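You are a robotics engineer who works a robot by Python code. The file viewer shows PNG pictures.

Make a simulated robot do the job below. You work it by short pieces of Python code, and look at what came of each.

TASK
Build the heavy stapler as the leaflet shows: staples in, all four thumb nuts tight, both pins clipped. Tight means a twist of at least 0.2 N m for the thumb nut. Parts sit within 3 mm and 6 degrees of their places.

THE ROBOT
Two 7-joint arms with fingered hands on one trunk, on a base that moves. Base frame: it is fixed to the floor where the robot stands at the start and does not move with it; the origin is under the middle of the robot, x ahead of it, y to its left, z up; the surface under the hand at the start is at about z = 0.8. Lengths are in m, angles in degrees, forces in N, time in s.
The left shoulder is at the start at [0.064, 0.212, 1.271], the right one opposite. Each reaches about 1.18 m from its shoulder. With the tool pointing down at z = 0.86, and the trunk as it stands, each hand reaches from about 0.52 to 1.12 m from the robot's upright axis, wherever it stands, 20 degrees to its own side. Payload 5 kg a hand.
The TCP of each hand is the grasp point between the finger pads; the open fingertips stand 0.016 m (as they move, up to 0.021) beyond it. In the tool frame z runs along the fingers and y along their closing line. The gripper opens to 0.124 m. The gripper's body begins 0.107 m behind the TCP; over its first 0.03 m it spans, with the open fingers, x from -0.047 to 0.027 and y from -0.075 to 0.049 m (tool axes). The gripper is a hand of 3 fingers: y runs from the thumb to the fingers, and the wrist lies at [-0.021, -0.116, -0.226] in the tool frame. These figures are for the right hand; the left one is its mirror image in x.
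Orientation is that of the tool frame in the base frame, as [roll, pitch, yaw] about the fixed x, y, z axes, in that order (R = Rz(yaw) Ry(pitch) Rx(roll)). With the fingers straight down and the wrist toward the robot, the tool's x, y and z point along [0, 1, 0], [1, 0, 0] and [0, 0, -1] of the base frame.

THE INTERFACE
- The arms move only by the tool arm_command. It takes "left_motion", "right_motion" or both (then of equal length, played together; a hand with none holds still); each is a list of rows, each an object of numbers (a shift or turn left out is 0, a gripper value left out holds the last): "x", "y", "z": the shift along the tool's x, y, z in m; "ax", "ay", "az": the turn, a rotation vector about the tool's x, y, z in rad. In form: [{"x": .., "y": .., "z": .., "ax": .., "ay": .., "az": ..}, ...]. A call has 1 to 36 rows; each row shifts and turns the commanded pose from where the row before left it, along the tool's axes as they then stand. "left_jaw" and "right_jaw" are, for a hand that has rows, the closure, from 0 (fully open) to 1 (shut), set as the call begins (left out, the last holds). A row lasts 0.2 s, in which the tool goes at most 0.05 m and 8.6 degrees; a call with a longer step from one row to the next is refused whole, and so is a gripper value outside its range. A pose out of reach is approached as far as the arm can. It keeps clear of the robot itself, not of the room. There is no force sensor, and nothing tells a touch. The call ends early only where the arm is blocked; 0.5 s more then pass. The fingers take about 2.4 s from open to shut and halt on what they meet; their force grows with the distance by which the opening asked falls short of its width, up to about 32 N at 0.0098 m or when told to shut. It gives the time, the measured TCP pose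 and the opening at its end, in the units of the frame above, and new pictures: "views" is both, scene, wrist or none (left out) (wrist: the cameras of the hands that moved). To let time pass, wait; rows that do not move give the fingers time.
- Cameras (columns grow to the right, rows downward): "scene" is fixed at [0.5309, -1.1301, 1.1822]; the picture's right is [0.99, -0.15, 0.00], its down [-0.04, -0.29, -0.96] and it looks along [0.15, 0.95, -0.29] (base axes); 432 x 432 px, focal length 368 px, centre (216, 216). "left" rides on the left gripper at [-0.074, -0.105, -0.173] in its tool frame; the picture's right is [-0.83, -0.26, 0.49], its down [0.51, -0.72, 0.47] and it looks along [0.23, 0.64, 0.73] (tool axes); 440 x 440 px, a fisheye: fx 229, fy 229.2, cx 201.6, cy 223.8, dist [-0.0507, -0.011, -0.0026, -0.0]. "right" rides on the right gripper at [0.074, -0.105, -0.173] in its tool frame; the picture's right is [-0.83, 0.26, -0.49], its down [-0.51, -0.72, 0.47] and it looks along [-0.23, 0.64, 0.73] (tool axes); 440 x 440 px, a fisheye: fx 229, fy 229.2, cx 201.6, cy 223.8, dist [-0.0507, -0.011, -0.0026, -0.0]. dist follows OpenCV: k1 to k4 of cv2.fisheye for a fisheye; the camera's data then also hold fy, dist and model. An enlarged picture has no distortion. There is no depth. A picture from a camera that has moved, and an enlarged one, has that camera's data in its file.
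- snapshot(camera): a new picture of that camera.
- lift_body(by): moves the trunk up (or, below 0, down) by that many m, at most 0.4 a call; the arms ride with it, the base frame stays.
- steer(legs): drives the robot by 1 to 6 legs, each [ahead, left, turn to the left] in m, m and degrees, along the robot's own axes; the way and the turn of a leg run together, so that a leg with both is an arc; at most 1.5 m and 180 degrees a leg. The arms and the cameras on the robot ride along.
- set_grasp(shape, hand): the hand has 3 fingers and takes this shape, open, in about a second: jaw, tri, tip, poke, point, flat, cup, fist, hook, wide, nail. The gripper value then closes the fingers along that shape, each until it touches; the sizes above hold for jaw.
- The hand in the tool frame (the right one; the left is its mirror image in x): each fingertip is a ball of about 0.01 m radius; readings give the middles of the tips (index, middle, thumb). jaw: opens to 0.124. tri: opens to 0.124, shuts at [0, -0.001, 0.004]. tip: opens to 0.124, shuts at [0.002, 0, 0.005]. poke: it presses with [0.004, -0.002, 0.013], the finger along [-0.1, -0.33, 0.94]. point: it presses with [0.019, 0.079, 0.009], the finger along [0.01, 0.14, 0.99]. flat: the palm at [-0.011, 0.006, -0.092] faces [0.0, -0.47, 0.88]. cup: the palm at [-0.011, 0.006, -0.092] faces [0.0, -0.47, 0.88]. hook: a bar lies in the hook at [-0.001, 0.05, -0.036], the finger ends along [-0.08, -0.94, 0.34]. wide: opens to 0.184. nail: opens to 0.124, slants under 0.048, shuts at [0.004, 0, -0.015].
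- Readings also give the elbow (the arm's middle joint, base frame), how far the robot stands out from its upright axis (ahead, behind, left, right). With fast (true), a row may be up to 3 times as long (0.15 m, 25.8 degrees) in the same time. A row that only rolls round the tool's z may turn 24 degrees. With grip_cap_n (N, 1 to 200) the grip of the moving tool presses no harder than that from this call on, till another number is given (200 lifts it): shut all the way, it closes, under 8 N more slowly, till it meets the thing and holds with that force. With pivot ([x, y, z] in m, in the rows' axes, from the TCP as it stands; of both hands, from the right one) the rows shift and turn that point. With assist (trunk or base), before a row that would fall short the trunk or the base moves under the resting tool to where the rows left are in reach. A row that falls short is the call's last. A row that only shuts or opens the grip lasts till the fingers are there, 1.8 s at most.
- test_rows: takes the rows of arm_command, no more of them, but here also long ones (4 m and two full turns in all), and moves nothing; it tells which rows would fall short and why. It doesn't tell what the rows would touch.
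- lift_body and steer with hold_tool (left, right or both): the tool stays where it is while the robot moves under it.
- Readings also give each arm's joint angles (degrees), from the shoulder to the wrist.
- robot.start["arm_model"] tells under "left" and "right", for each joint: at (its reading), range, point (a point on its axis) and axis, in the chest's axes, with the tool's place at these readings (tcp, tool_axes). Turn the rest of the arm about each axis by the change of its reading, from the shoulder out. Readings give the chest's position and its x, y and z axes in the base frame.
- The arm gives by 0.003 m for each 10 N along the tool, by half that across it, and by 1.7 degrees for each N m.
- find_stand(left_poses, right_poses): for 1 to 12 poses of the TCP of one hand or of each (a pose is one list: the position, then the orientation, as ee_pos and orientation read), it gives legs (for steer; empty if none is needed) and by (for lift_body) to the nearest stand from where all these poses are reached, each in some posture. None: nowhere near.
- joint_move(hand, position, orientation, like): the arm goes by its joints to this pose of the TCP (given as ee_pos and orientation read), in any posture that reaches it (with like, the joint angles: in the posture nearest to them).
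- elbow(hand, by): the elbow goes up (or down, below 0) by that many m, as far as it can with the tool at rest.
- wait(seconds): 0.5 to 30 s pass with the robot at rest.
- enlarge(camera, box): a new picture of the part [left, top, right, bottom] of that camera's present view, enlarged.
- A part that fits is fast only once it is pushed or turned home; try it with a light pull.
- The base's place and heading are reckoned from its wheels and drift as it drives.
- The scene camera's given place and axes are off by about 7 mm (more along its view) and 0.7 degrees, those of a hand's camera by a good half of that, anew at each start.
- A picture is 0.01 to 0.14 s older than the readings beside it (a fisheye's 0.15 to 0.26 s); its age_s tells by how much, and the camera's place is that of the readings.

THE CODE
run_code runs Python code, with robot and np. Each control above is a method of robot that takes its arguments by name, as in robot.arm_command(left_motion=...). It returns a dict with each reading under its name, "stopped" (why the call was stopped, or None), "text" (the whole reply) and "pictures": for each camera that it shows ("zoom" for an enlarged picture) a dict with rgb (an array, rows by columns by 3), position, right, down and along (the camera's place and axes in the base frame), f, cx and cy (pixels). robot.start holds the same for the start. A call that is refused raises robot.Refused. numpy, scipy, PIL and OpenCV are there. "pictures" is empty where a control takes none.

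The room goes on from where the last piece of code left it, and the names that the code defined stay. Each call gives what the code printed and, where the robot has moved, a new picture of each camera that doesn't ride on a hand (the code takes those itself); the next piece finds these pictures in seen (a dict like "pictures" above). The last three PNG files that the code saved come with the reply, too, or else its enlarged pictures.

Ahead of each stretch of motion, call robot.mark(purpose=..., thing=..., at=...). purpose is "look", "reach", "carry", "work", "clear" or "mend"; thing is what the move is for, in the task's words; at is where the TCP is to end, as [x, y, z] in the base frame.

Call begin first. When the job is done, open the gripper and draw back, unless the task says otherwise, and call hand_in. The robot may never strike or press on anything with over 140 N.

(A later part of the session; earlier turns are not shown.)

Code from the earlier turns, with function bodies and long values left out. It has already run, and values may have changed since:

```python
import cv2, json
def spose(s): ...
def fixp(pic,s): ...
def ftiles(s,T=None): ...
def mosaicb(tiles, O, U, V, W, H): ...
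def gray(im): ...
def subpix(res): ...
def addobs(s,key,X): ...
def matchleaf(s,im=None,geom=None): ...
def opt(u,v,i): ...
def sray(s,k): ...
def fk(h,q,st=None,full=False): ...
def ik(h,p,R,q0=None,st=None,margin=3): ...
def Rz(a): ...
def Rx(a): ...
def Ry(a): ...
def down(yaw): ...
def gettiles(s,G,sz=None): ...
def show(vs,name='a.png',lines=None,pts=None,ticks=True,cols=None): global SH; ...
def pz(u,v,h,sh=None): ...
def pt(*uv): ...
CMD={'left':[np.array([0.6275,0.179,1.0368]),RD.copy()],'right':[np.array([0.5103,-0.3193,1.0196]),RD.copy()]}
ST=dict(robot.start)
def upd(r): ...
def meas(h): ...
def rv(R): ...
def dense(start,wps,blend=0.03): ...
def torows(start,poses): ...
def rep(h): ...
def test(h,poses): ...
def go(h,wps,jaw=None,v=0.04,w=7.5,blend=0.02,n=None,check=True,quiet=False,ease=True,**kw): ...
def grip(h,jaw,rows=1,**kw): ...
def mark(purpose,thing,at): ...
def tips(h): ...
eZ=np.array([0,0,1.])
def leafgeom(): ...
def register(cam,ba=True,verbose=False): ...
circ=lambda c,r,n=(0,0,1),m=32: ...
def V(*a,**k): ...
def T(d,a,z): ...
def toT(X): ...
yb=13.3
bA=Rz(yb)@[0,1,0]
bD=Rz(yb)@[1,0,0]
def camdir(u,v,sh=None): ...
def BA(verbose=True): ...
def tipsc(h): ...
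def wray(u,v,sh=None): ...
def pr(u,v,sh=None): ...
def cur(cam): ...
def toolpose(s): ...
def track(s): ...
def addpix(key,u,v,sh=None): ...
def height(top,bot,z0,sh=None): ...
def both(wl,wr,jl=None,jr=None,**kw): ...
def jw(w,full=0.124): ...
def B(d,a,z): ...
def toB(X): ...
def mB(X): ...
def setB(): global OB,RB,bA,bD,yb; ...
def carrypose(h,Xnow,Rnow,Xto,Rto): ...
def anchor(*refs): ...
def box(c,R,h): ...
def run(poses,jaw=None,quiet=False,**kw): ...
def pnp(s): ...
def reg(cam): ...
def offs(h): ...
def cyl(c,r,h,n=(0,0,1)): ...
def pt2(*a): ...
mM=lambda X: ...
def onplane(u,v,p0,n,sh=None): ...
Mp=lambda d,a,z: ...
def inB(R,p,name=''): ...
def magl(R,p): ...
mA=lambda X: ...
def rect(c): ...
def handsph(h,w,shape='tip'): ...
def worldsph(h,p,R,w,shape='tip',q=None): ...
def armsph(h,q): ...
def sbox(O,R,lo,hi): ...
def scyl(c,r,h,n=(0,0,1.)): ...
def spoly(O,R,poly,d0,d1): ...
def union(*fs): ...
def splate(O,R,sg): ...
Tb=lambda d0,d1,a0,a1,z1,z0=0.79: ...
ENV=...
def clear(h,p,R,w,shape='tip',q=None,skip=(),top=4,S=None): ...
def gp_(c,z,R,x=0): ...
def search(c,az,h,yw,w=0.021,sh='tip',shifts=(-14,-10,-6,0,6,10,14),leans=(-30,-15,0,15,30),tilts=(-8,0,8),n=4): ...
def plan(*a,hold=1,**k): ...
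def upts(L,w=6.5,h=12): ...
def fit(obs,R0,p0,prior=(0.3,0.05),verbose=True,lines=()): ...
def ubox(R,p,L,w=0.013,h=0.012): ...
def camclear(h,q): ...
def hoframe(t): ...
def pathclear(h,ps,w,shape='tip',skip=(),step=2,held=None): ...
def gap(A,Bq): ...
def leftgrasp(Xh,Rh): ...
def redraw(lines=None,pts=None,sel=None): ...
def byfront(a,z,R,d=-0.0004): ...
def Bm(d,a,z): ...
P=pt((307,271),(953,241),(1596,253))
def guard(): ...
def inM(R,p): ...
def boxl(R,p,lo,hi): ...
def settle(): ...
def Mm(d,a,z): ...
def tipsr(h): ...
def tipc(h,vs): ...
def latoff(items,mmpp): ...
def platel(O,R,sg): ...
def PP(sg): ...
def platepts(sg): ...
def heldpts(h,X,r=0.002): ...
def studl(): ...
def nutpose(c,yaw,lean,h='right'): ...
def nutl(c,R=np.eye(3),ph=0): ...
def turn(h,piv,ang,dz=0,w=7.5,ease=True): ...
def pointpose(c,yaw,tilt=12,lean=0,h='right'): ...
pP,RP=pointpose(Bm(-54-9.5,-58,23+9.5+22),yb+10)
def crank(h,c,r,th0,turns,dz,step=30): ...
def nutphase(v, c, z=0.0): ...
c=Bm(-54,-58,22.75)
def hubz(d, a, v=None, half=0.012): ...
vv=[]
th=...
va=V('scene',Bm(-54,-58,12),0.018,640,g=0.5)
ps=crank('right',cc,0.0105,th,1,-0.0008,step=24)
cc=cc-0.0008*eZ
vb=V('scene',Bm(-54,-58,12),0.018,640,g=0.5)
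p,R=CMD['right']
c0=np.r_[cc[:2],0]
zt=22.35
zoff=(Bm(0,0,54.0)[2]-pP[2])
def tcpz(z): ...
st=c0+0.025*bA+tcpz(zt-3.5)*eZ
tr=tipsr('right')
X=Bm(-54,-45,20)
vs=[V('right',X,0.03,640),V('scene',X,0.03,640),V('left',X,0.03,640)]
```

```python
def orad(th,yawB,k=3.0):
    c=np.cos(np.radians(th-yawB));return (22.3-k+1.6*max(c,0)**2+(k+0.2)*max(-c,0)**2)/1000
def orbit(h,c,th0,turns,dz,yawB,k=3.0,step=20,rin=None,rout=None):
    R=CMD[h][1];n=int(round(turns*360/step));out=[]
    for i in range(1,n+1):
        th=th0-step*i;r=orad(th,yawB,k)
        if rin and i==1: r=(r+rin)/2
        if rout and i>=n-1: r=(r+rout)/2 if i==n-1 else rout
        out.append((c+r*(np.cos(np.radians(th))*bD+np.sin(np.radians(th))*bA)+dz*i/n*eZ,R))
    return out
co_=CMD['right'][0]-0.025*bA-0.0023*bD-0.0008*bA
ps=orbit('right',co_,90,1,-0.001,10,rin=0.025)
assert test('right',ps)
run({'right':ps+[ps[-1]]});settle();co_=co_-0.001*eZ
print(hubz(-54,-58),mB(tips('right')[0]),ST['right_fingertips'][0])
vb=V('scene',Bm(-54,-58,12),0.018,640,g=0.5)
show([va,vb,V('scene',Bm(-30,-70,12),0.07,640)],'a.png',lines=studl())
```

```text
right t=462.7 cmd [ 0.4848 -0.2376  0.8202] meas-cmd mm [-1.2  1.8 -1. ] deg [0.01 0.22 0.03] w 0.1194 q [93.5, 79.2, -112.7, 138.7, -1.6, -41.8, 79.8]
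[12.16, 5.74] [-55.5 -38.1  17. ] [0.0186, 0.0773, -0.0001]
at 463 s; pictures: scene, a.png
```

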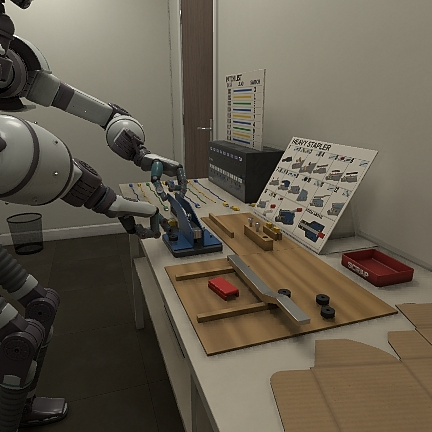

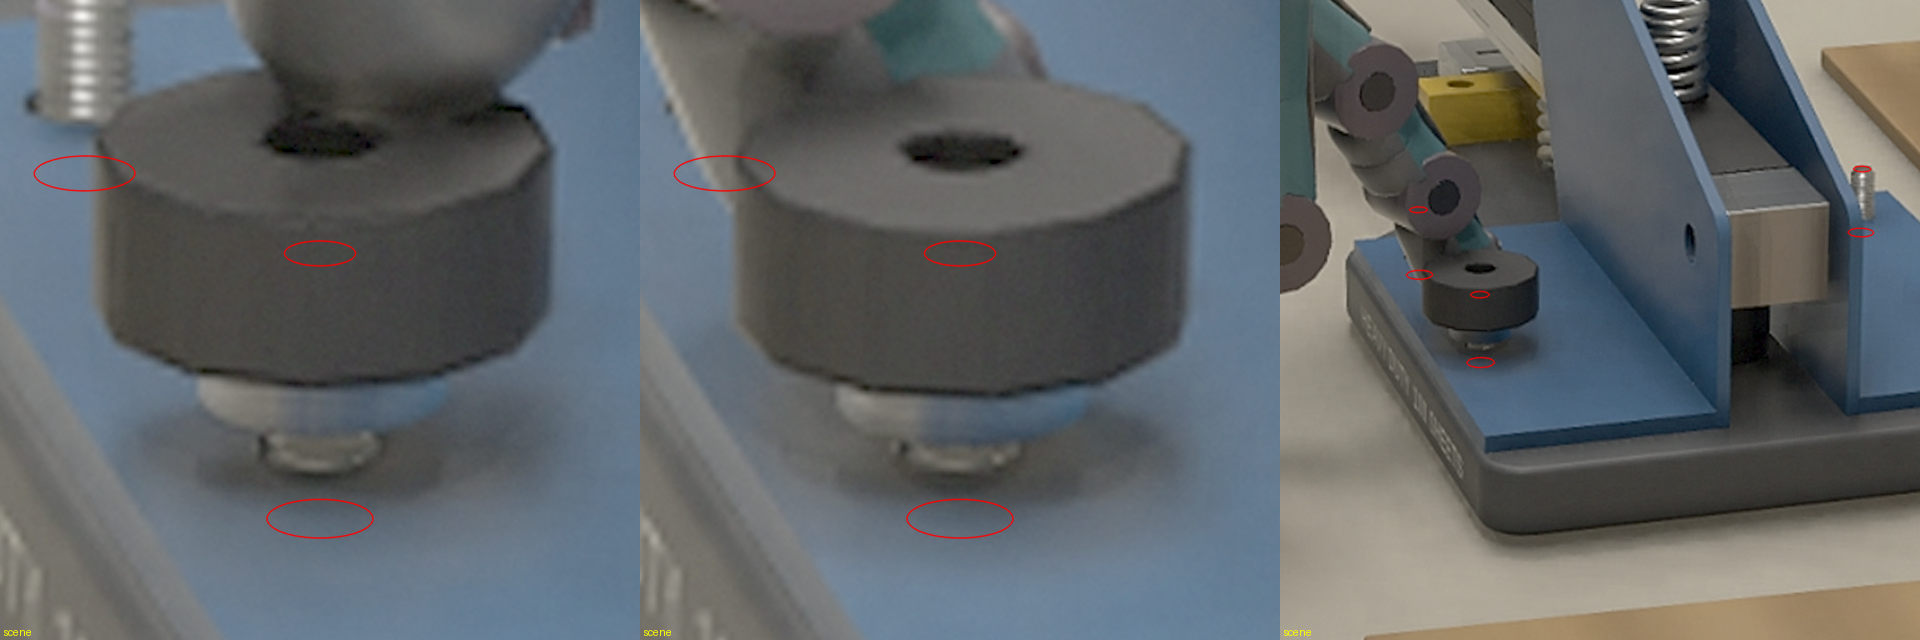

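```python
def nuth(d,a,ref=None,half=0.018):
    v=V('scene',Bm(d,a,12),half,640,g=0.5);g=cv2.cvtColor(v['rgb'],cv2.COLOR_RGB2GRAY).astype(np.float32)
    # darkest blob near the axis = the bore's mouth
    zs=np.arange(16,26,0.05);uv=P(v,Bm(d,a,0)+zs[:,None]*eZ/1000);gb=cv2.GaussianBlur(g,(0,0),3)
    prof=np.mean([cv2.remap(gb,(uv[:,0]+du).astype(np.float32)[None],uv[:,1].astype(np.float32)[None],cv2.INTER_CUBIC)[0] for du in range(-30,31,5)],0)
    i=np.argmin(prof);thr=(prof[i]+np.median(prof))/2;lo=i;hi=i
    while lo>0 and prof[lo]<thr: lo-=1
    while hi<len(zs)-1 and prof[hi]<thr: hi+=1
    return v,round(float(zs[lo]),2),round(float(zs[hi]),2)
va,*h0=nuth(-54,-58);print(h0)
ps=orbit('right',co_,90,1,-0.0005,10,k=5.3)
run({'right':ps+[ps[-1]]});settle();co_=co_-0.0005*eZ
vb,*h1=nuth(-54,-58);print(h1,hubz(-54,-58),mB(tips('right')[0]),ST['right_fingertips'][0])
show([va,vb,V('scene',Bm(-30,-70,12),0.07,640)],'a.png',lines=studl())
```

```text
[21.05, 23.05]
right t=467.7 cmd [ 0.4853 -0.2398  0.8197] meas-cmd mm [-1.4  1.3 -2. ] deg [0.01 0.22 0.23] w 0.0001 q [91.0, 79.6, -110.1, 138.5, -1.1, -41.1, 78.7]
[20.4, 22.5] [11.48, 5.72] [-53.9 -40.4  16.1] [0.0182, 0.0794, -0.0003]
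at 468 s; pictures: scene, a.png
```

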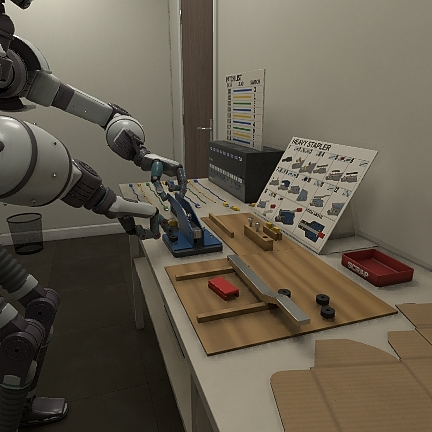

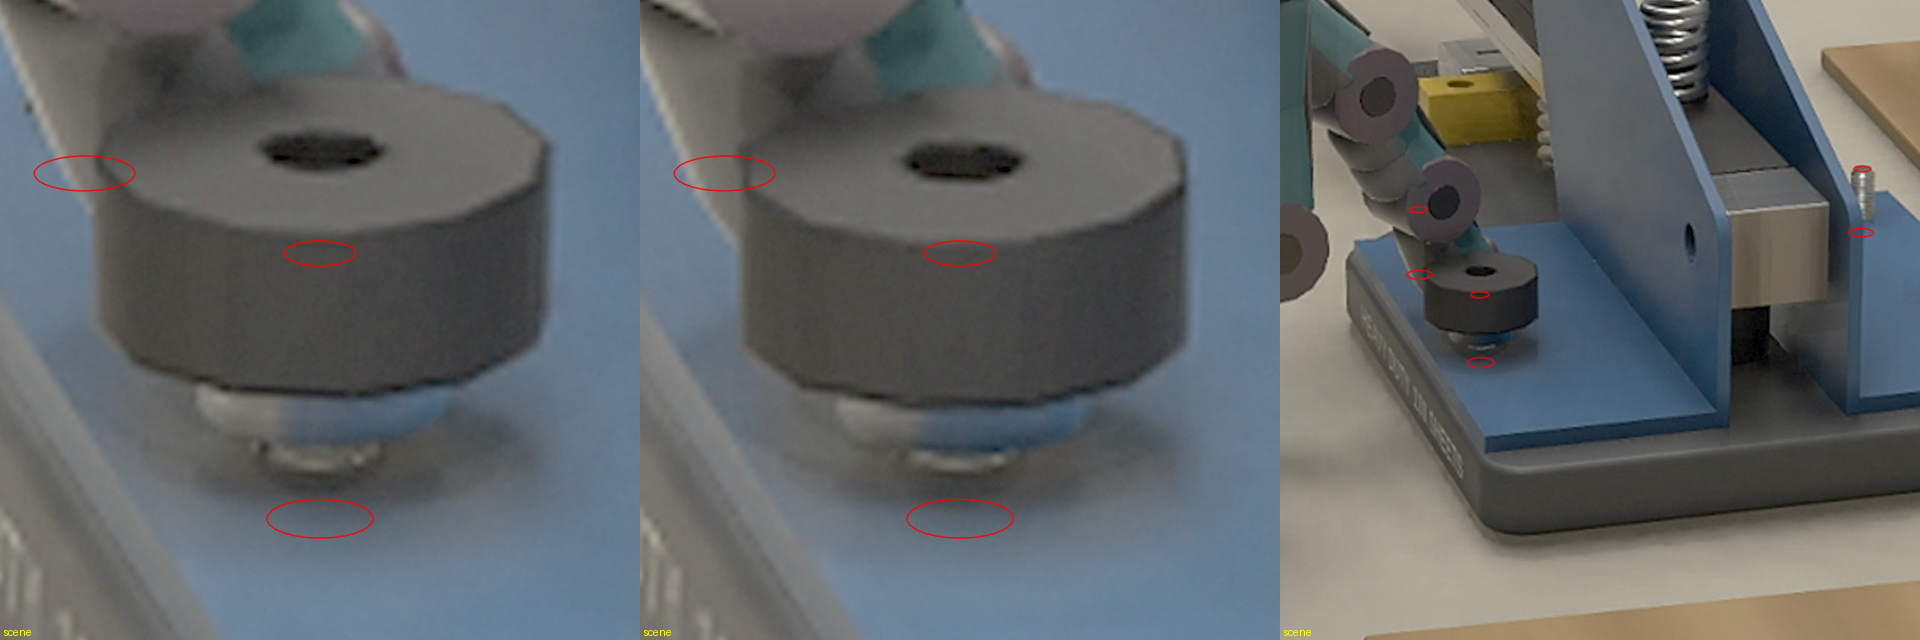

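```python
def orad(th,yawB,k=3.0):
    c=np.cos(np.radians(th-yawB));return (22.3-k+1.6*max(c,0)**2+(k-1.5)*max(-c,0)**2)/1000
for i in range(2):
    ps=orbit('right',co_,90,1,-0.0006,10,k=6.3)
    run({'right':ps+[ps[-1]]});co_=co_-0.0006*eZ
    va=vb;vb,*h1=nuth(-54,-58);print(h1,hubz(-54,-58),mB(tips('right')[0]),ST['right_fingertips'][0])
show([va,vb,V('scene',Bm(-30,-70,12),0.07,640)],'a.png',lines=studl())
```

```text
right t=472.4 cmd [ 0.4855 -0.2408  0.8191] meas-cmd mm [-1.2  1.9 -1.7] deg [0.11 0.26 0.23] w 0.0001 q [91.5, 79.6, -110.6, 138.4, -1.1, -41.0, 78.9]
[19.45, 21.55] [10.62, 9.14] [-54.8 -39.9  16.7] [0.0201, 0.0786, -0.0014]
right t=476.7 cmd [ 0.4855 -0.2408  0.8185] meas-cmd mm [-1.7  2.9 -2.2] deg [0.11 0.26 0.23] w 0.0001 q [92.3, 79.6, -111.3, 138.5, -1.3, -41.1, 79.1]
[18.6, 20.7] [6.92, 8.18] [-53.8 -38.7  14.8] [0.02, 0.0797, -0.0004]
at 477 s; pictures: scene, a.png
```

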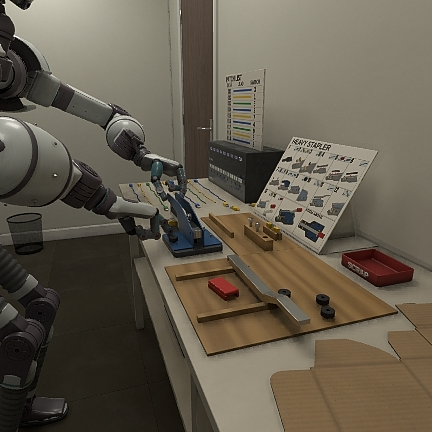

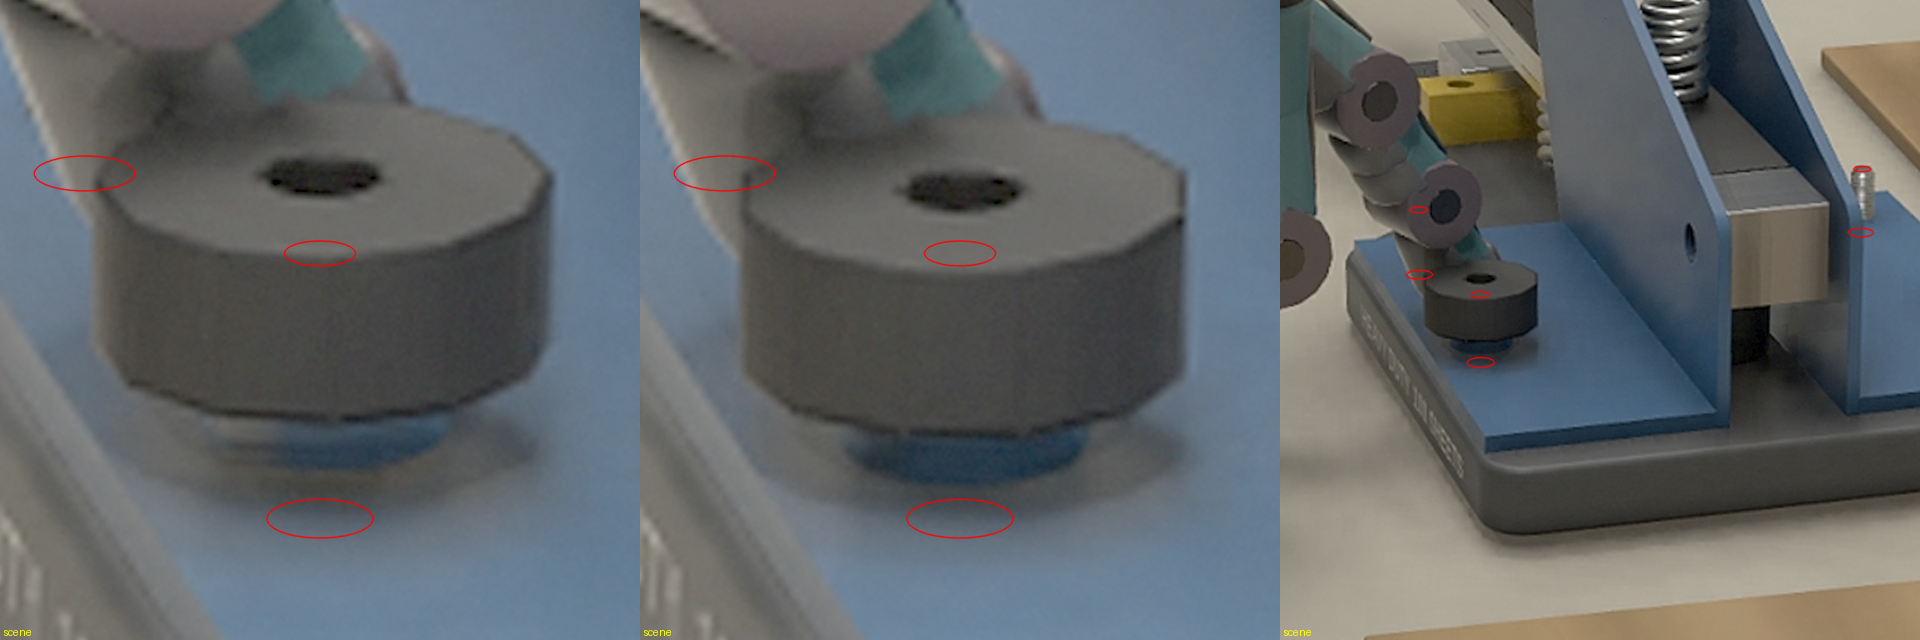

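```python
ps=orbit('right',co_,90,1,0,10,k=6.3)
run({'right':ps+[ps[-1]]})
va=vb;vb,*h1=nuth(-54,-58);print(h1,mB(tips('right')[0]),ST['right_fingertips'][0])
show([va,vb,V('scene',Bm(-30,-70,12),0.07,640)],'a.png',lines=studl())
```

```text
right t=481.1 cmd [ 0.4855 -0.2408  0.8185] meas-cmd mm [-1.3  2.7 -0.5] deg [0.01 0.22 0.13] w 0.0001 q [93.3, 79.2, -112.8, 138.3, -1.8, -41.3, 80.0]
[18.05, 19.8] [-50.7 -38.6  18.1] [0.02, 0.0827, -0.0014]
at 481 s; pictures: scene, a.png
```

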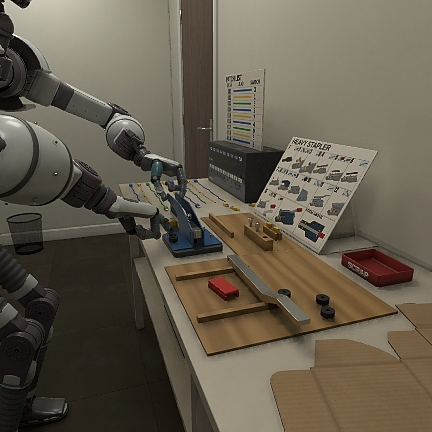

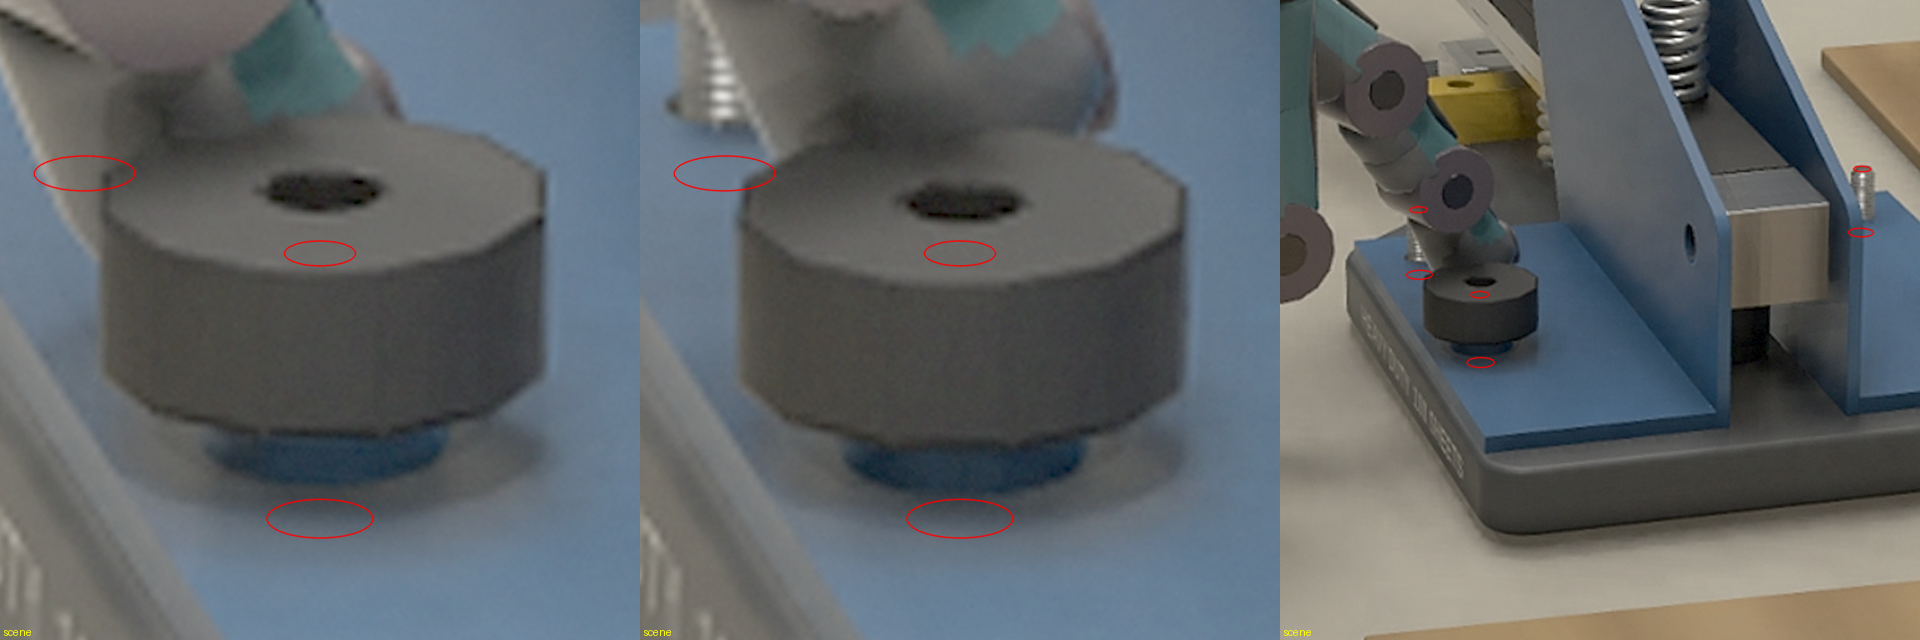

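```python
ENV['nutA']=scyl(Bm(-54,-58,4),0.013,0.015)
NUT=[None,np.array([0.7628,-0.5107,0.8214]),np.array([0.8296,-0.5425,0.8214]),np.array([0.8196,-0.5868,0.8214])]
vs=[V('scene',n-0.005*eZ,0.022,480) for n in NUT[1:]];show(vs,'a.png',lines=sum([nutl(n) for n in NUT[1:]],[]))
for i in(1,2,3):
  for lean in(15,-12):
    r=[]
    for y in range(20,140,15):
        p,R=nutpose(NUT[i]-0.0025*eZ,y,lean);q,e,_=ik('right',p,R,[115,65,-118,100,100,-30,-50])
        r.append((y,clear('right',p,R,0.036,q=q,skip=(f'nut{i+1}','boardR','table'),top=1)[0][0],round(e),camclear('right',q)))
    print(i+1,lean,r)
```

```text
2 15 [(20, -13.1, 0, 92), (35, -11.0, 0, 82), (50, -8.3, 0, 73), (65, -14.5, 0, 63), (80, -8.5, 0, 55), (95, 1.7, 0, 47), (110, 8.8, 0, 52), (125, 1.2, 0, 57)]
2 -12 [(20, -11.9, 0, 74), (35, -13.9, 0, 59), (50, -8.1, 0, 39), (65, -8.1, 0, 16), (80, -4.9, 0, 4), (95, 2.0, 0, 10), (110, 9.2, 0, 29), (125, 9.6, 1, 49)]
3 15 [(20, 15.5, 0, 87), (35, 8.2, 0, 77), (50, 1.0, 0, 66), (65, -4.8, 0, 57), (80, -6.6, 0, 45), (95, -3.5, 0, 45), (110, 2.1, 0, 56), (125, 10.0, 8, 67)]
3 -12 [(20, 13.4, 0, 66), (35, 5.2, 0, 44), (50, -1.8, 0, 15), (65, -6.1, 6, 5), (80, -6.3, 15, 12), (95, -1.7, 23, 25), (110, 5.5, 27, 40), (125, 13.1, 29, 54)]
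4 15 [(20, 14.0, 0, 85), (35, 5.5, 0, 75), (50, -2.5, 0, 64), (65, -6.5, 0, 55), (80, -7.8, 0, 47), (95, -4.0, 0, 50), (110, 3.4, 5, 60), (125, 10.8, 14, 69)]
4 -12 [(20, 15.5, 0, 60), (35, 8.3, 0, 37), (50, 0.5, 0, 6), (65, -5.8, 11, 7), (80, -8.0, 20, 16), (95, -5.8, 27, 29), (110, 0.5, 31, 44), (125, 8.8, 32, 57)]
at 481 s; pictures: a.png
```

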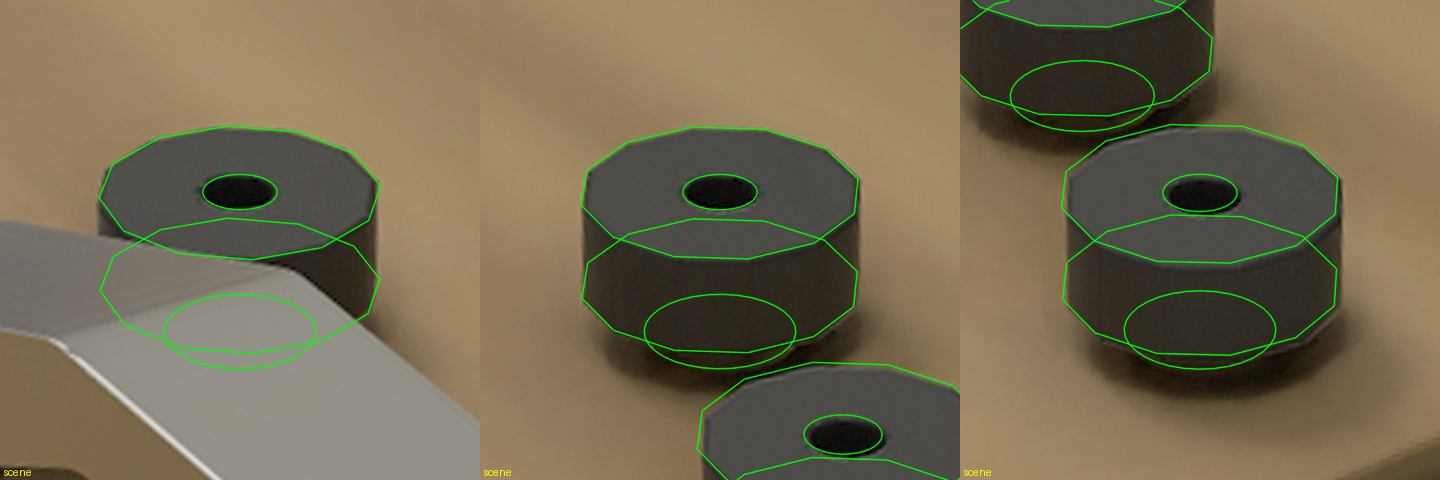

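```python
NUT[3]+=[0.0003,-0.0003,0]
p,R=CMD['right']
mid=np.array([0.58,-0.38,0.935])
mark('clear','thumb nut',mid)
go('right',[(p+0.005*bA+0.002*eZ,None,0.005),(p+0.005*bA+0.05*eZ,None,0.025),(mid,down(50))],blend=0.006,quiet=True)
upd(robot.set_grasp(shape='tip',hand='right'))
pN,RN=nutpose(NUT[1]-0.0026*eZ,110,15)
wps=[(pN+0.065*eZ,RN),(pN+0.024*eZ,None,0.015)]
pathclear('right',plan('right',wps),0.05)
mark('reach','thumb nut',pN)
go('right',wps,jaw=jw(0.035),grip_cap_n=12)
def nutlook(N):
    settle();reg('right');tr=tipsr('right');print('tips mid - nut',(((tr[0]+tr[2])/2-N)*1000).round(1),(((tips('right')[0]+tips('right')[2])/2-N)*1000).round(1))
    vs=[V('right',N+0.01*eZ,0.035,640),V('scene',N+0.01*eZ,0.035,640)];show(vs,'a.png',pts=np.r_[tr[[0,2]]],lines=nutl(N))
nutlook(NUT[1])
```

```text
right 14 rows; ik err 0.0 end q [  85.   56.  -64.   57.  116.  -85. -121.] cam 41 [('nut2', (19.6, 12)), ('lever', (19.9, 12)), ('batten2', (23.6, 12)), ('grip', (74.3, 4))]
right t=487.5 cmd [ 0.7627 -0.5107  0.8471] meas-cmd mm [-1.9 -0.1 -2.1] deg [ 0.15  0.16 -0.25] w 0.0367 q [102.5, 57.2, -98.1, 57.2, 135.5, -76.6, -126.9]
right leaf pts 23 true-cmd mm [-2.8  0.1 -1.3] deg [ 0.2   0.14 -0.23]
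tips mid - nut [-2.   0.3 20.4] [-1.4 -0.1 19.5]
at 488 s; pictures: scene, a.png
```

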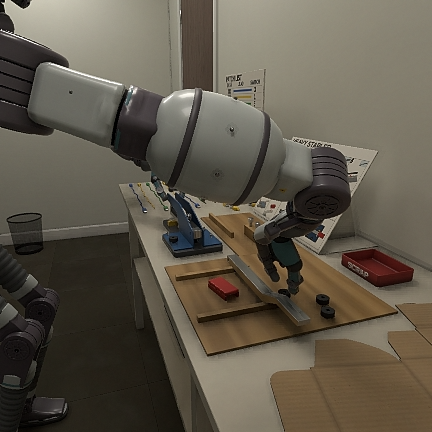

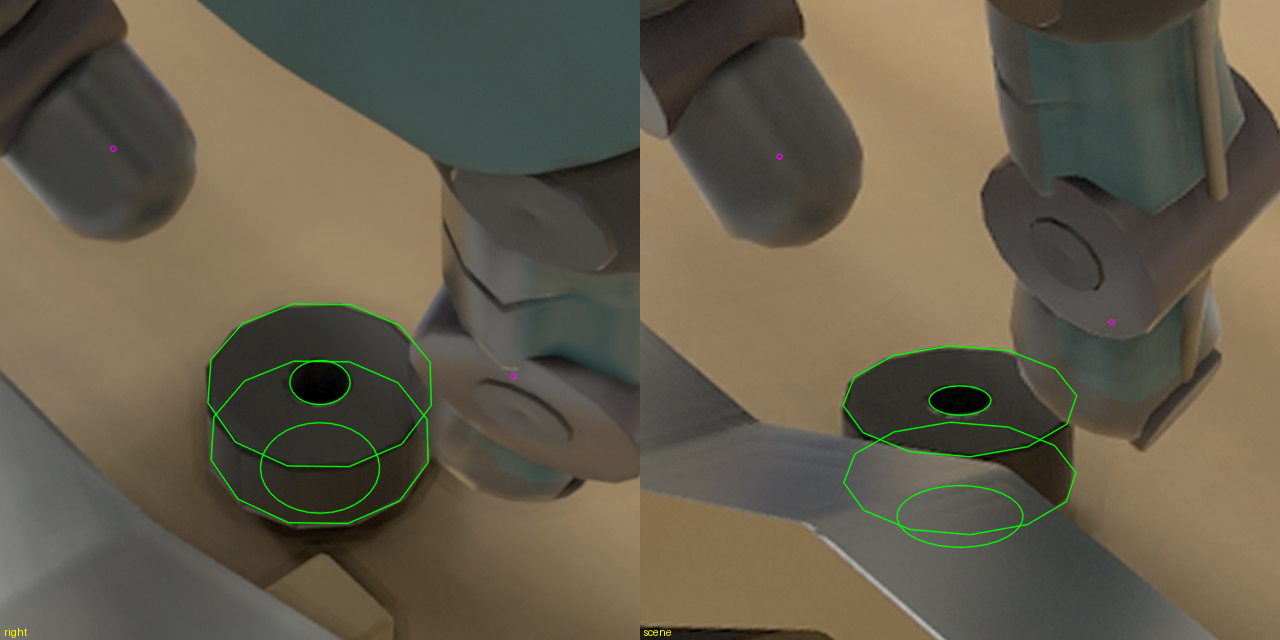

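```python
def nutpick(dxyz,N):
    g=CMD['right'][0]+np.array(dxyz)/1000
    go('right',[(g+0.01*eZ,None,0.01),(g,None,0.005)],blend=0,quiet=True)
    grip('right',1,grip_cap_n=6);print(ST['right_fingertips'])
    tp=tipsc('right');return np.r_[((tp[0]+tp[2])/2)[:2],g[2]+(N[2]-(N[2]-0.0026+0.0042))]
Xc_=nutpick((1.8,-0.2,-22.9),NUT[1]);Xc_[2]=CMD['right'][0][2]-0.0016
ENV.pop('nut2')
S2=Bm(-54,0,16)
pH,RH=carrypose('right',Xc_,np.eye(3),S2+(0.0148+0.004)*eZ,Rz(yb+90+33-110))
p=CMD['right'][0]
wps=[(p+0.03*eZ,None,0.012),(p+[-0.03,0.03,0.075],None),(Bm(-75,-130,85),None),(pH+0.03*eZ-0.012*bD-0.01*bA,RH,0.03),(pH,None,0.01)]
ps=plan('right',wps,v=0.04)
S=pathclear('right',ps,0.02,step=1,held=heldpts('right',np.array([Xc_-0.002*eZ]),0.013),skip=('boardR','table','base'))
SL=worldsph('left',*meas('left'),0.03,'tip',ST['left_joint angles']);print(min(gap(SL,s) for s in S),test('right',ps))
```

```text
right t=490.1 cmd [ 0.7645 -0.5109  0.8242] meas-cmd mm [-1.8  2.2 -1.8] deg [ 0.24  0.19 -0.12] w 0.0268 q [100.2, 55.7, -97.1, 54.7, 135.7, -76.3, -128.5]
[[0.0021, 0.0242, 0.0045], [-0.0131, -0.0041, -0.0567], [0.0001, -0.0228, 0.0031]]
right 21 rows; ik err 0.0 end q [ 79.  57. -71. 113. 106. -71. -95.] cam 32 [('batten2', (10.5, 0)), ('plateA', (10.8, 19)), ('lever', (14.3, 0)), ('cover', (15.9, 19))]
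0.09143922695613153 True
at 490 s; pictures: scene
```

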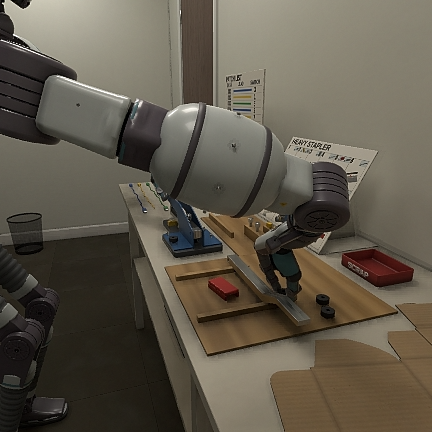

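```python
settle();print(ST['right_gripper_width'],ST['right_fingertips']);reg('right');tr=tipsr('right');print(((tr-NUT[1])*1000).round(1))
vs=[V('right',NUT[1]-0.005*eZ,0.035,640),V('scene',NUT[1]-0.005*eZ,0.035,640)];show(vs,'a.png',pts=np.r_[tr[[0,2]]],lines=nutl(NUT[1]))
```

```text
0.0224 [[0.0021, 0.02, 0.0052], [-0.0131, -0.0032, -0.0588], [-0.0004, -0.0217, 0.0031]]
right leaf pts 33 true-cmd mm [-1.4  2.4  0.3] deg [ 0.48  0.17 -0.2 ]
[[ -7.1  20.8  -2.3]
 [ -0.8  -2.2  63.2]
 [  8.8 -17.8  -0. ]]
at 491 s; pictures: scene, a.png
```

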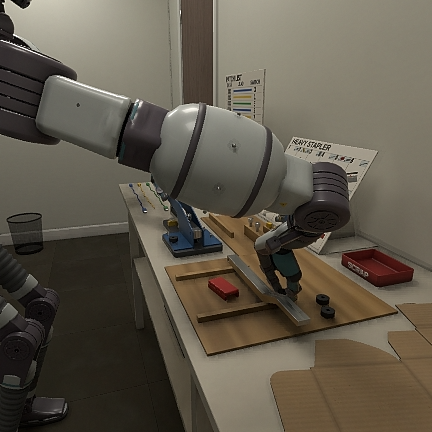

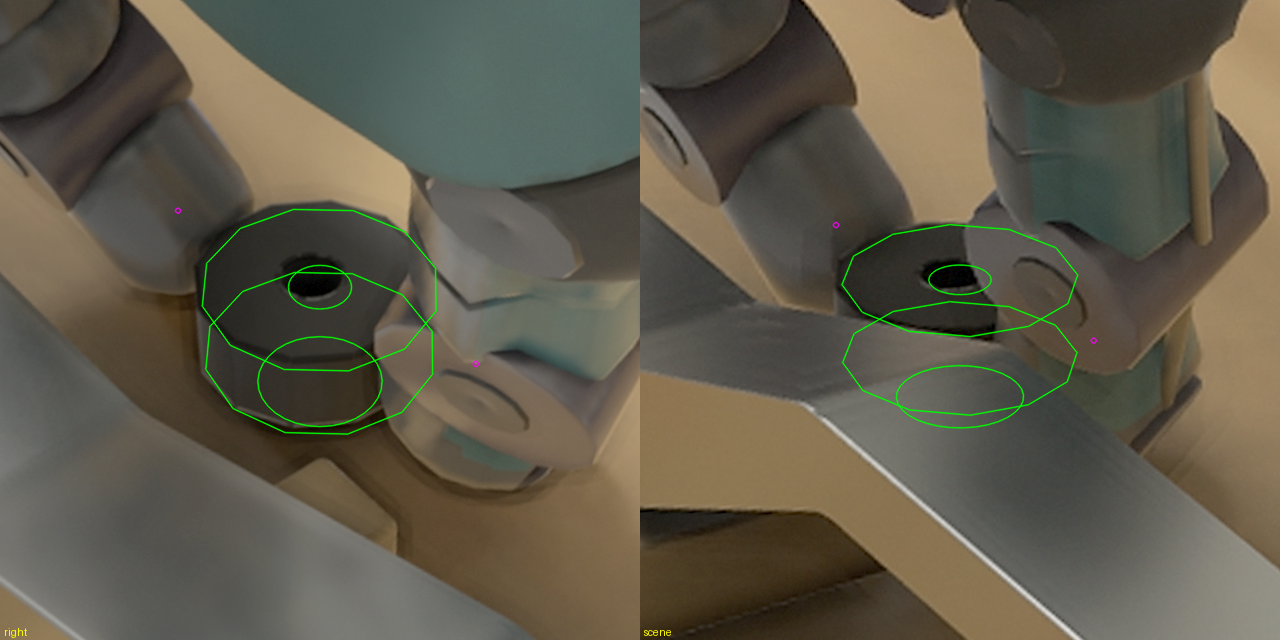

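```python
upd(robot.wait(seconds=0.7));print(ST['right_gripper_width'],ST['right_fingertips'])
p=CMD['right'][0];mark('carry','thumb nut',pH-0.016*eZ)
go('right',[(p+0.03*eZ,None)],v=0.01);settle();print(ST['right_fingertips']);reg('right')
N=NUT[1]+0.03*eZ;tr=tipsr('right')
vs=[V('right',N-0.005*eZ,0.03,640),V('scene',N-0.005*eZ,0.03,640)];show(vs,'a.png',pts=np.r_[tr[[0,2]]],lines=nutl(N))
```

```text
0.0229 [[0.0019, 0.0217, 0.0055], [-0.0129, -0.0037, -0.0667], [0.0, -0.0212, 0.0039]]
right t=492.8 cmd [ 0.7645 -0.5109  0.8542] meas-cmd mm [-0.1  0.2 -1.4] deg [ 0.18  0.07 -0.15] w 0.0241 q [103.2, 57.2, -98.1, 57.3, 135.4, -77.0, -126.4]
[[0.0019, 0.0217, 0.0055], [-0.0136, -0.0051, -0.0659], [-0.0005, -0.022, 0.0033]]
right leaf pts 22 true-cmd mm [-1.6  0.5 -1.8] deg [ 0.19  0.12 -0.21]
at 493 s; pictures: scene, a.png
```

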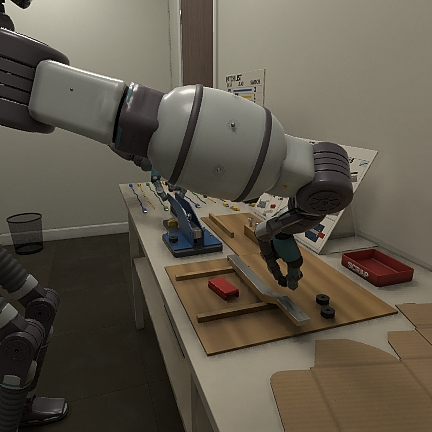

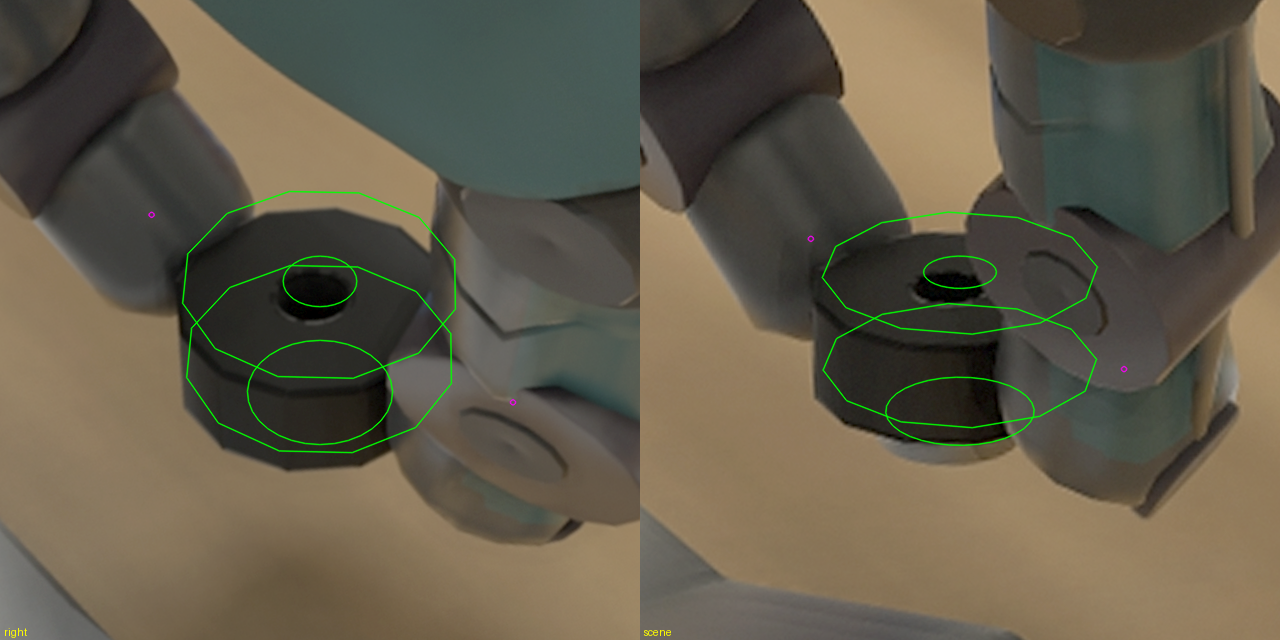

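```python
Xn=np.array(NUT[1])+[-0.0005,-0.0005,0.0287]
pH,RH=carrypose('right',Xn,np.eye(3),S2+(0.0148+0.005)*eZ,Rz(yb+90+33-110))
p=CMD['right'][0]
wps=[(p+[-0.03,0.03,0.045],None),(Bm(-75,-130,85),None),(pH+0.03*eZ-0.012*bD-0.01*bA,RH,0.03),(pH,None,0.01)]
go('right',wps,v=0.04,jaw=1,grip_cap_n=8)
def studlook(d,a,cams=('right','scene','left')):
    settle();reg('right');print(ST['right_gripper_width'],ST['right_fingertips'])
    X=Bm(d,a,21);show([V(c,X,0.025,640) for c in cams],'a.png')
studlook(-54,0)
```

```text
right t=497.2 cmd [ 0.5408 -0.1502  0.8582] meas-cmd mm [-0.4  0.8  0.5] deg [ 0.07 -0.07 -0.17] w 0.0215 q [105.8, 57.4, -103.9, 113.2, 117.5, -56.7, -100.4]
right leaf pts 32 true-cmd mm [-1.9  1.3  0.2] deg [ 0.16  0.06 -0.15]
0.0215 [[0.0019, 0.0217, 0.0055], [-0.0124, -0.0041, -0.0664], [0.0007, -0.022, 0.0037]]
at 498 s; pictures: scene, a.png
```

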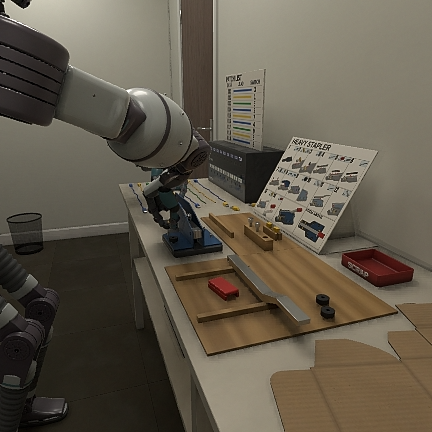

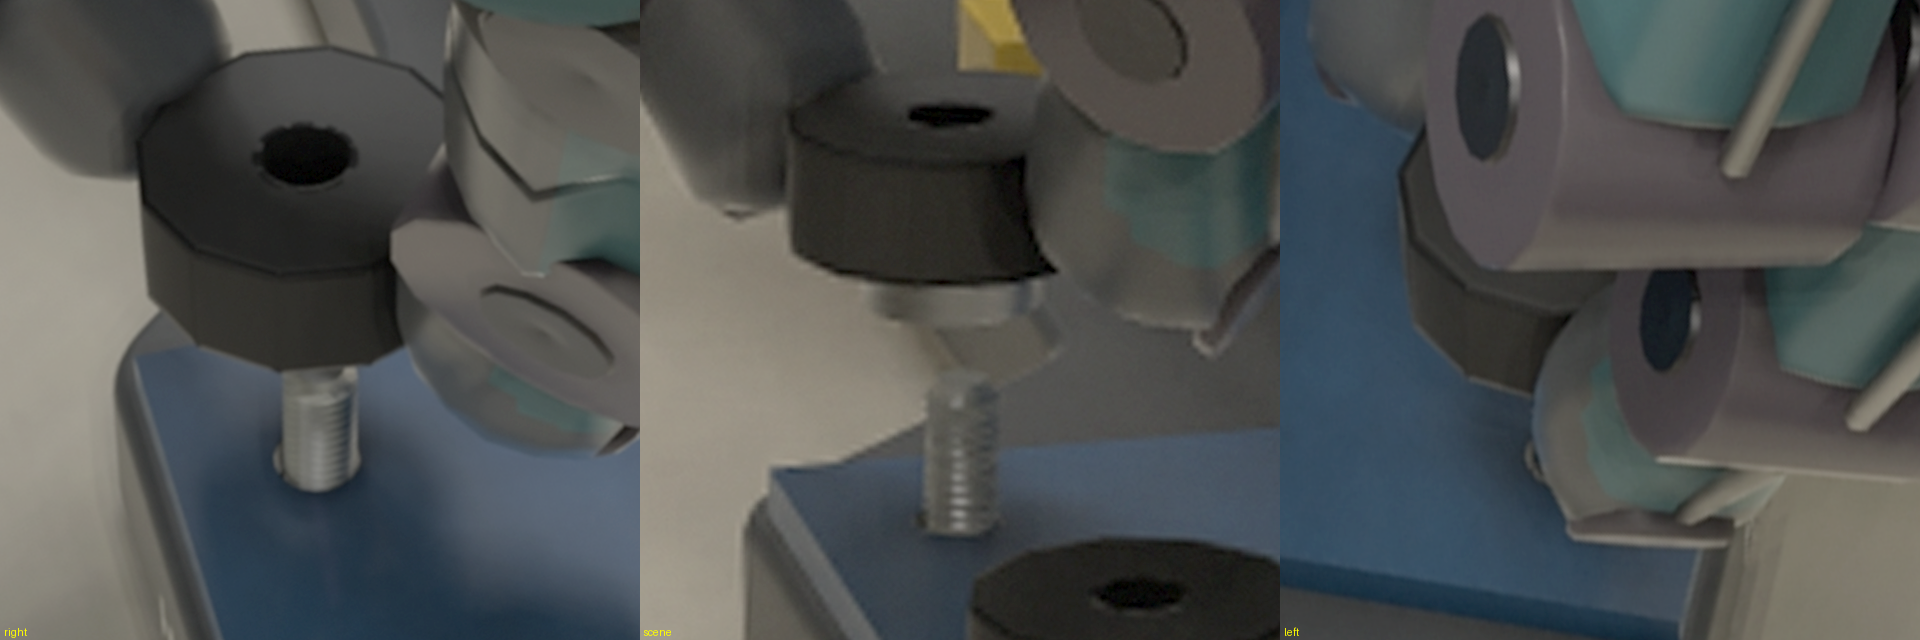

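```python
anchor((Bm(-54,0,4.2),(320,462)))
Xn,e=pt((305,155),(949.5,115));print(mB(Xn),e,mB(onplane(961,521,S2,bA)),mB(onplane(961,379,S2,bA)))
redraw(lines=nutl(Xn,ph=20)+[(circ(Bm(-54,0,z),0.003),(255,0,0)) for z in(4.2,15)])
```

```text
right shift [0.  0.1 0.1]
[-54.5   2.1  37.2] [0.0001, 0.0001] [-53.9  -0.    4.3] [-53.9  -0.   16.1]
at 498 s; pictures: a.png
```

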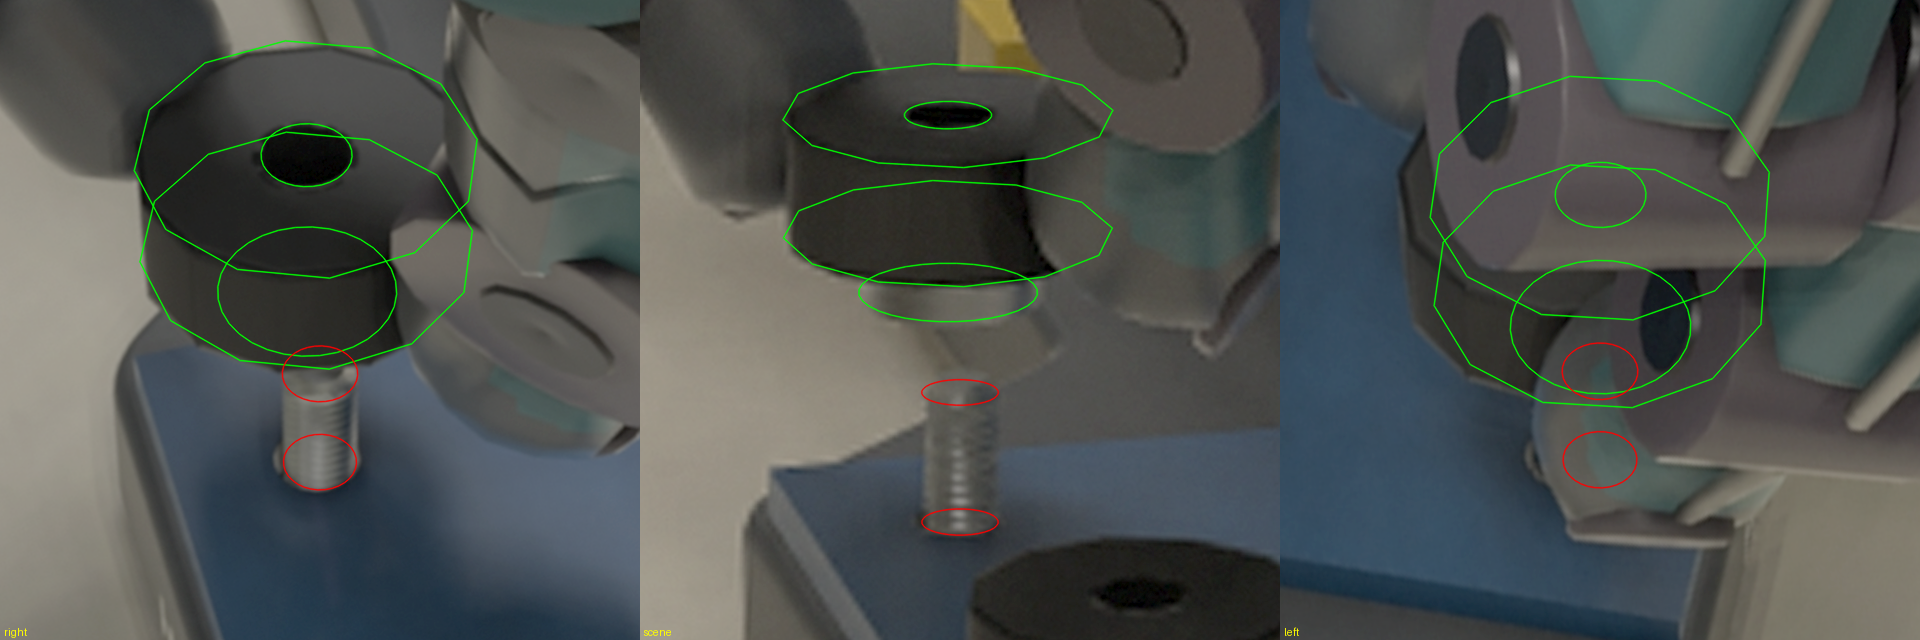

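```python
def nutset(dd,da,zt,d,a,cams=('right','scene')):
    p=CMD['right'][0];p1=p+dd/1000*bD+da/1000*bA-0.002*eZ;p2=np.r_[p1[:2],p[2]-(zt-23.1+1.0)/1000]
    go('right',[(p1,None,0.002),(p2,None,0.0025)],blend=0.0003)
    settle();print(ST['right_fingertips'])
    show([V(c,Bm(d,a,14),0.025,640) for c in cams],'a.png',lines=nutl(Bm(d,a,23.1)))
nutset(0.4,-1.7,37.2,-54,0)
```

```text
right t=500.2 cmd [ 0.5416 -0.1518  0.8431] meas-cmd mm [ 0.1  0.5 -0.9] deg [ 0.14 -0.14 -0.17] w 0.0224 q [104.3, 57.0, -103.8, 112.1, 116.9, -56.1, -101.4]
[[0.0023, 0.0197, 0.0055], [-0.0127, -0.0037, -0.0709], [0.0009, -0.0215, 0.0033]]
at 501 s; pictures: scene, a.png
```

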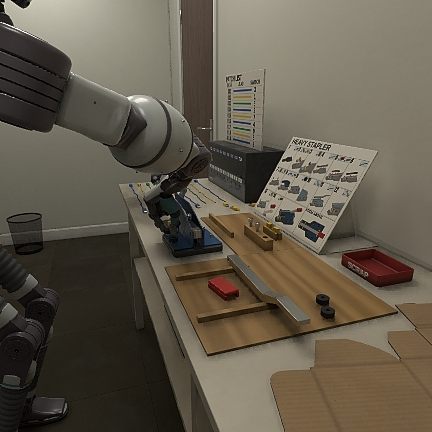

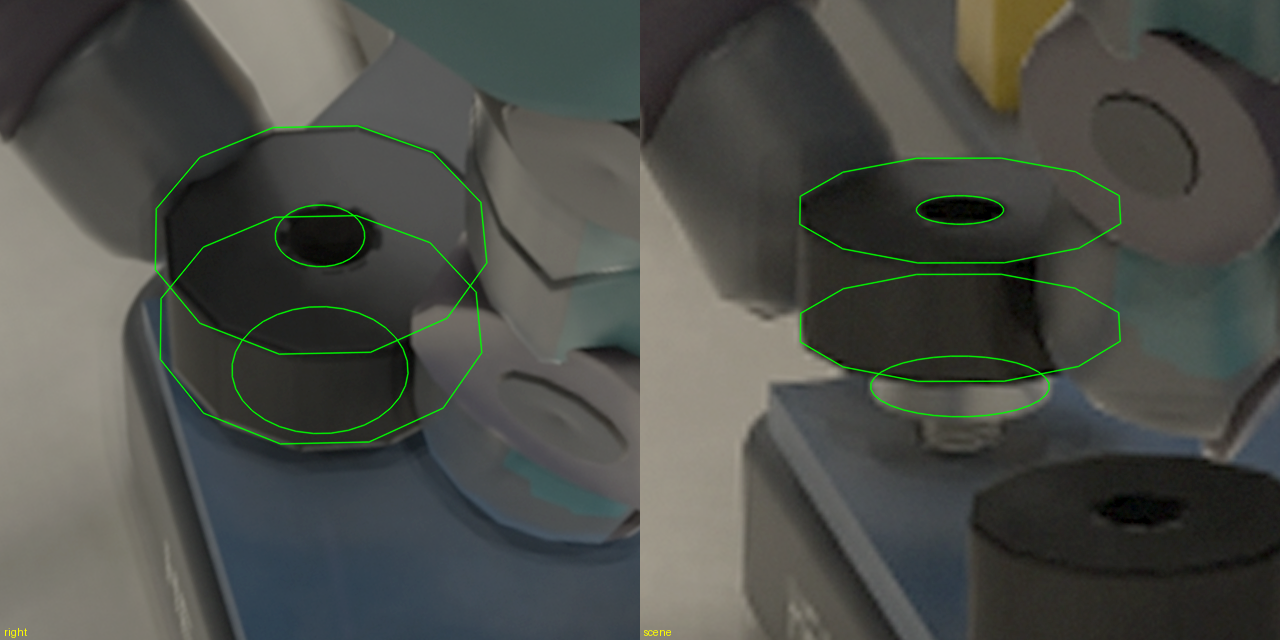

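```python
def nutstart(ang):
    tp=tipsc('right');piv=(tp[0]+tp[2])/2;mark('work','thumb nut',CMD['right'][0])
    ps=turn('right',piv,ang);pathclear('right',ps,0.034,skip=('base',),step=1)
    run({'right':ps},grip_cap_n=10,quiet=True)
    grip('right',jw(0.034),grip_cap_n=12,quiet=True)
nutstart(-48)
ENV['nutB']=scyl(Bm(-54,0,4),0.013,0.019)
p=CMD['right'][0];pN,RN=nutpose(NUT[2]-0.0026*eZ,20,-12)
wps=[(p+0.025*eZ,None,0.015),(p+0.06*eZ-0.02*bD-0.02*bA,None),(Bm(-60,-150,105),None),(pN+[-0.05,0.03,0.08],RN),(pN+0.024*eZ,None,0.018)]
pathclear('right',plan('right',wps),0.035,step=1,skip=('nutB',))
mark('reach','thumb nut',pN)
go('right',wps)
print(nuth(-54,0)[1:]);nutlook(NUT[2])
```

```text
right 9 rows; ik err 0.0 end q [ 74.  64. -72. 126.  73. -45. -37.] cam 66 [('nutA', (5.0, 5)), ('plateA', (6.9, 0)), ('cover', (10.4, 0)), ('mag', (25.6, 4))]
right 23 rows; ik err 0.0 end q [ 74.  55. -45.  60.  93. -59. -28.] cam 59 [('nutA', (8.1, 0)), ('plateA', (9.1, 0)), ('nut3', (14.7, 21)), ('base', (15.5, 0))]
right t=509.7 cmd [ 0.8302 -0.5442  0.8467] meas-cmd mm [-2.3  0.7 -2.8] deg [ 0.28  0.1  -0.2 ] w 0.0332 q [105.5, 59.8, -104.8, 60.1, 132.1, -40.7, -37.4]
(21.95, 23.85)
right leaf pts 114 true-cmd mm [-2.2  0.2 -2.8] deg [ 0.27 -0.05 -0.16]
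tips mid - nut [-2.1 -0.1 18.5] [-2.2  0.4 18.6]
at 510 s; pictures: scene, a.png
```

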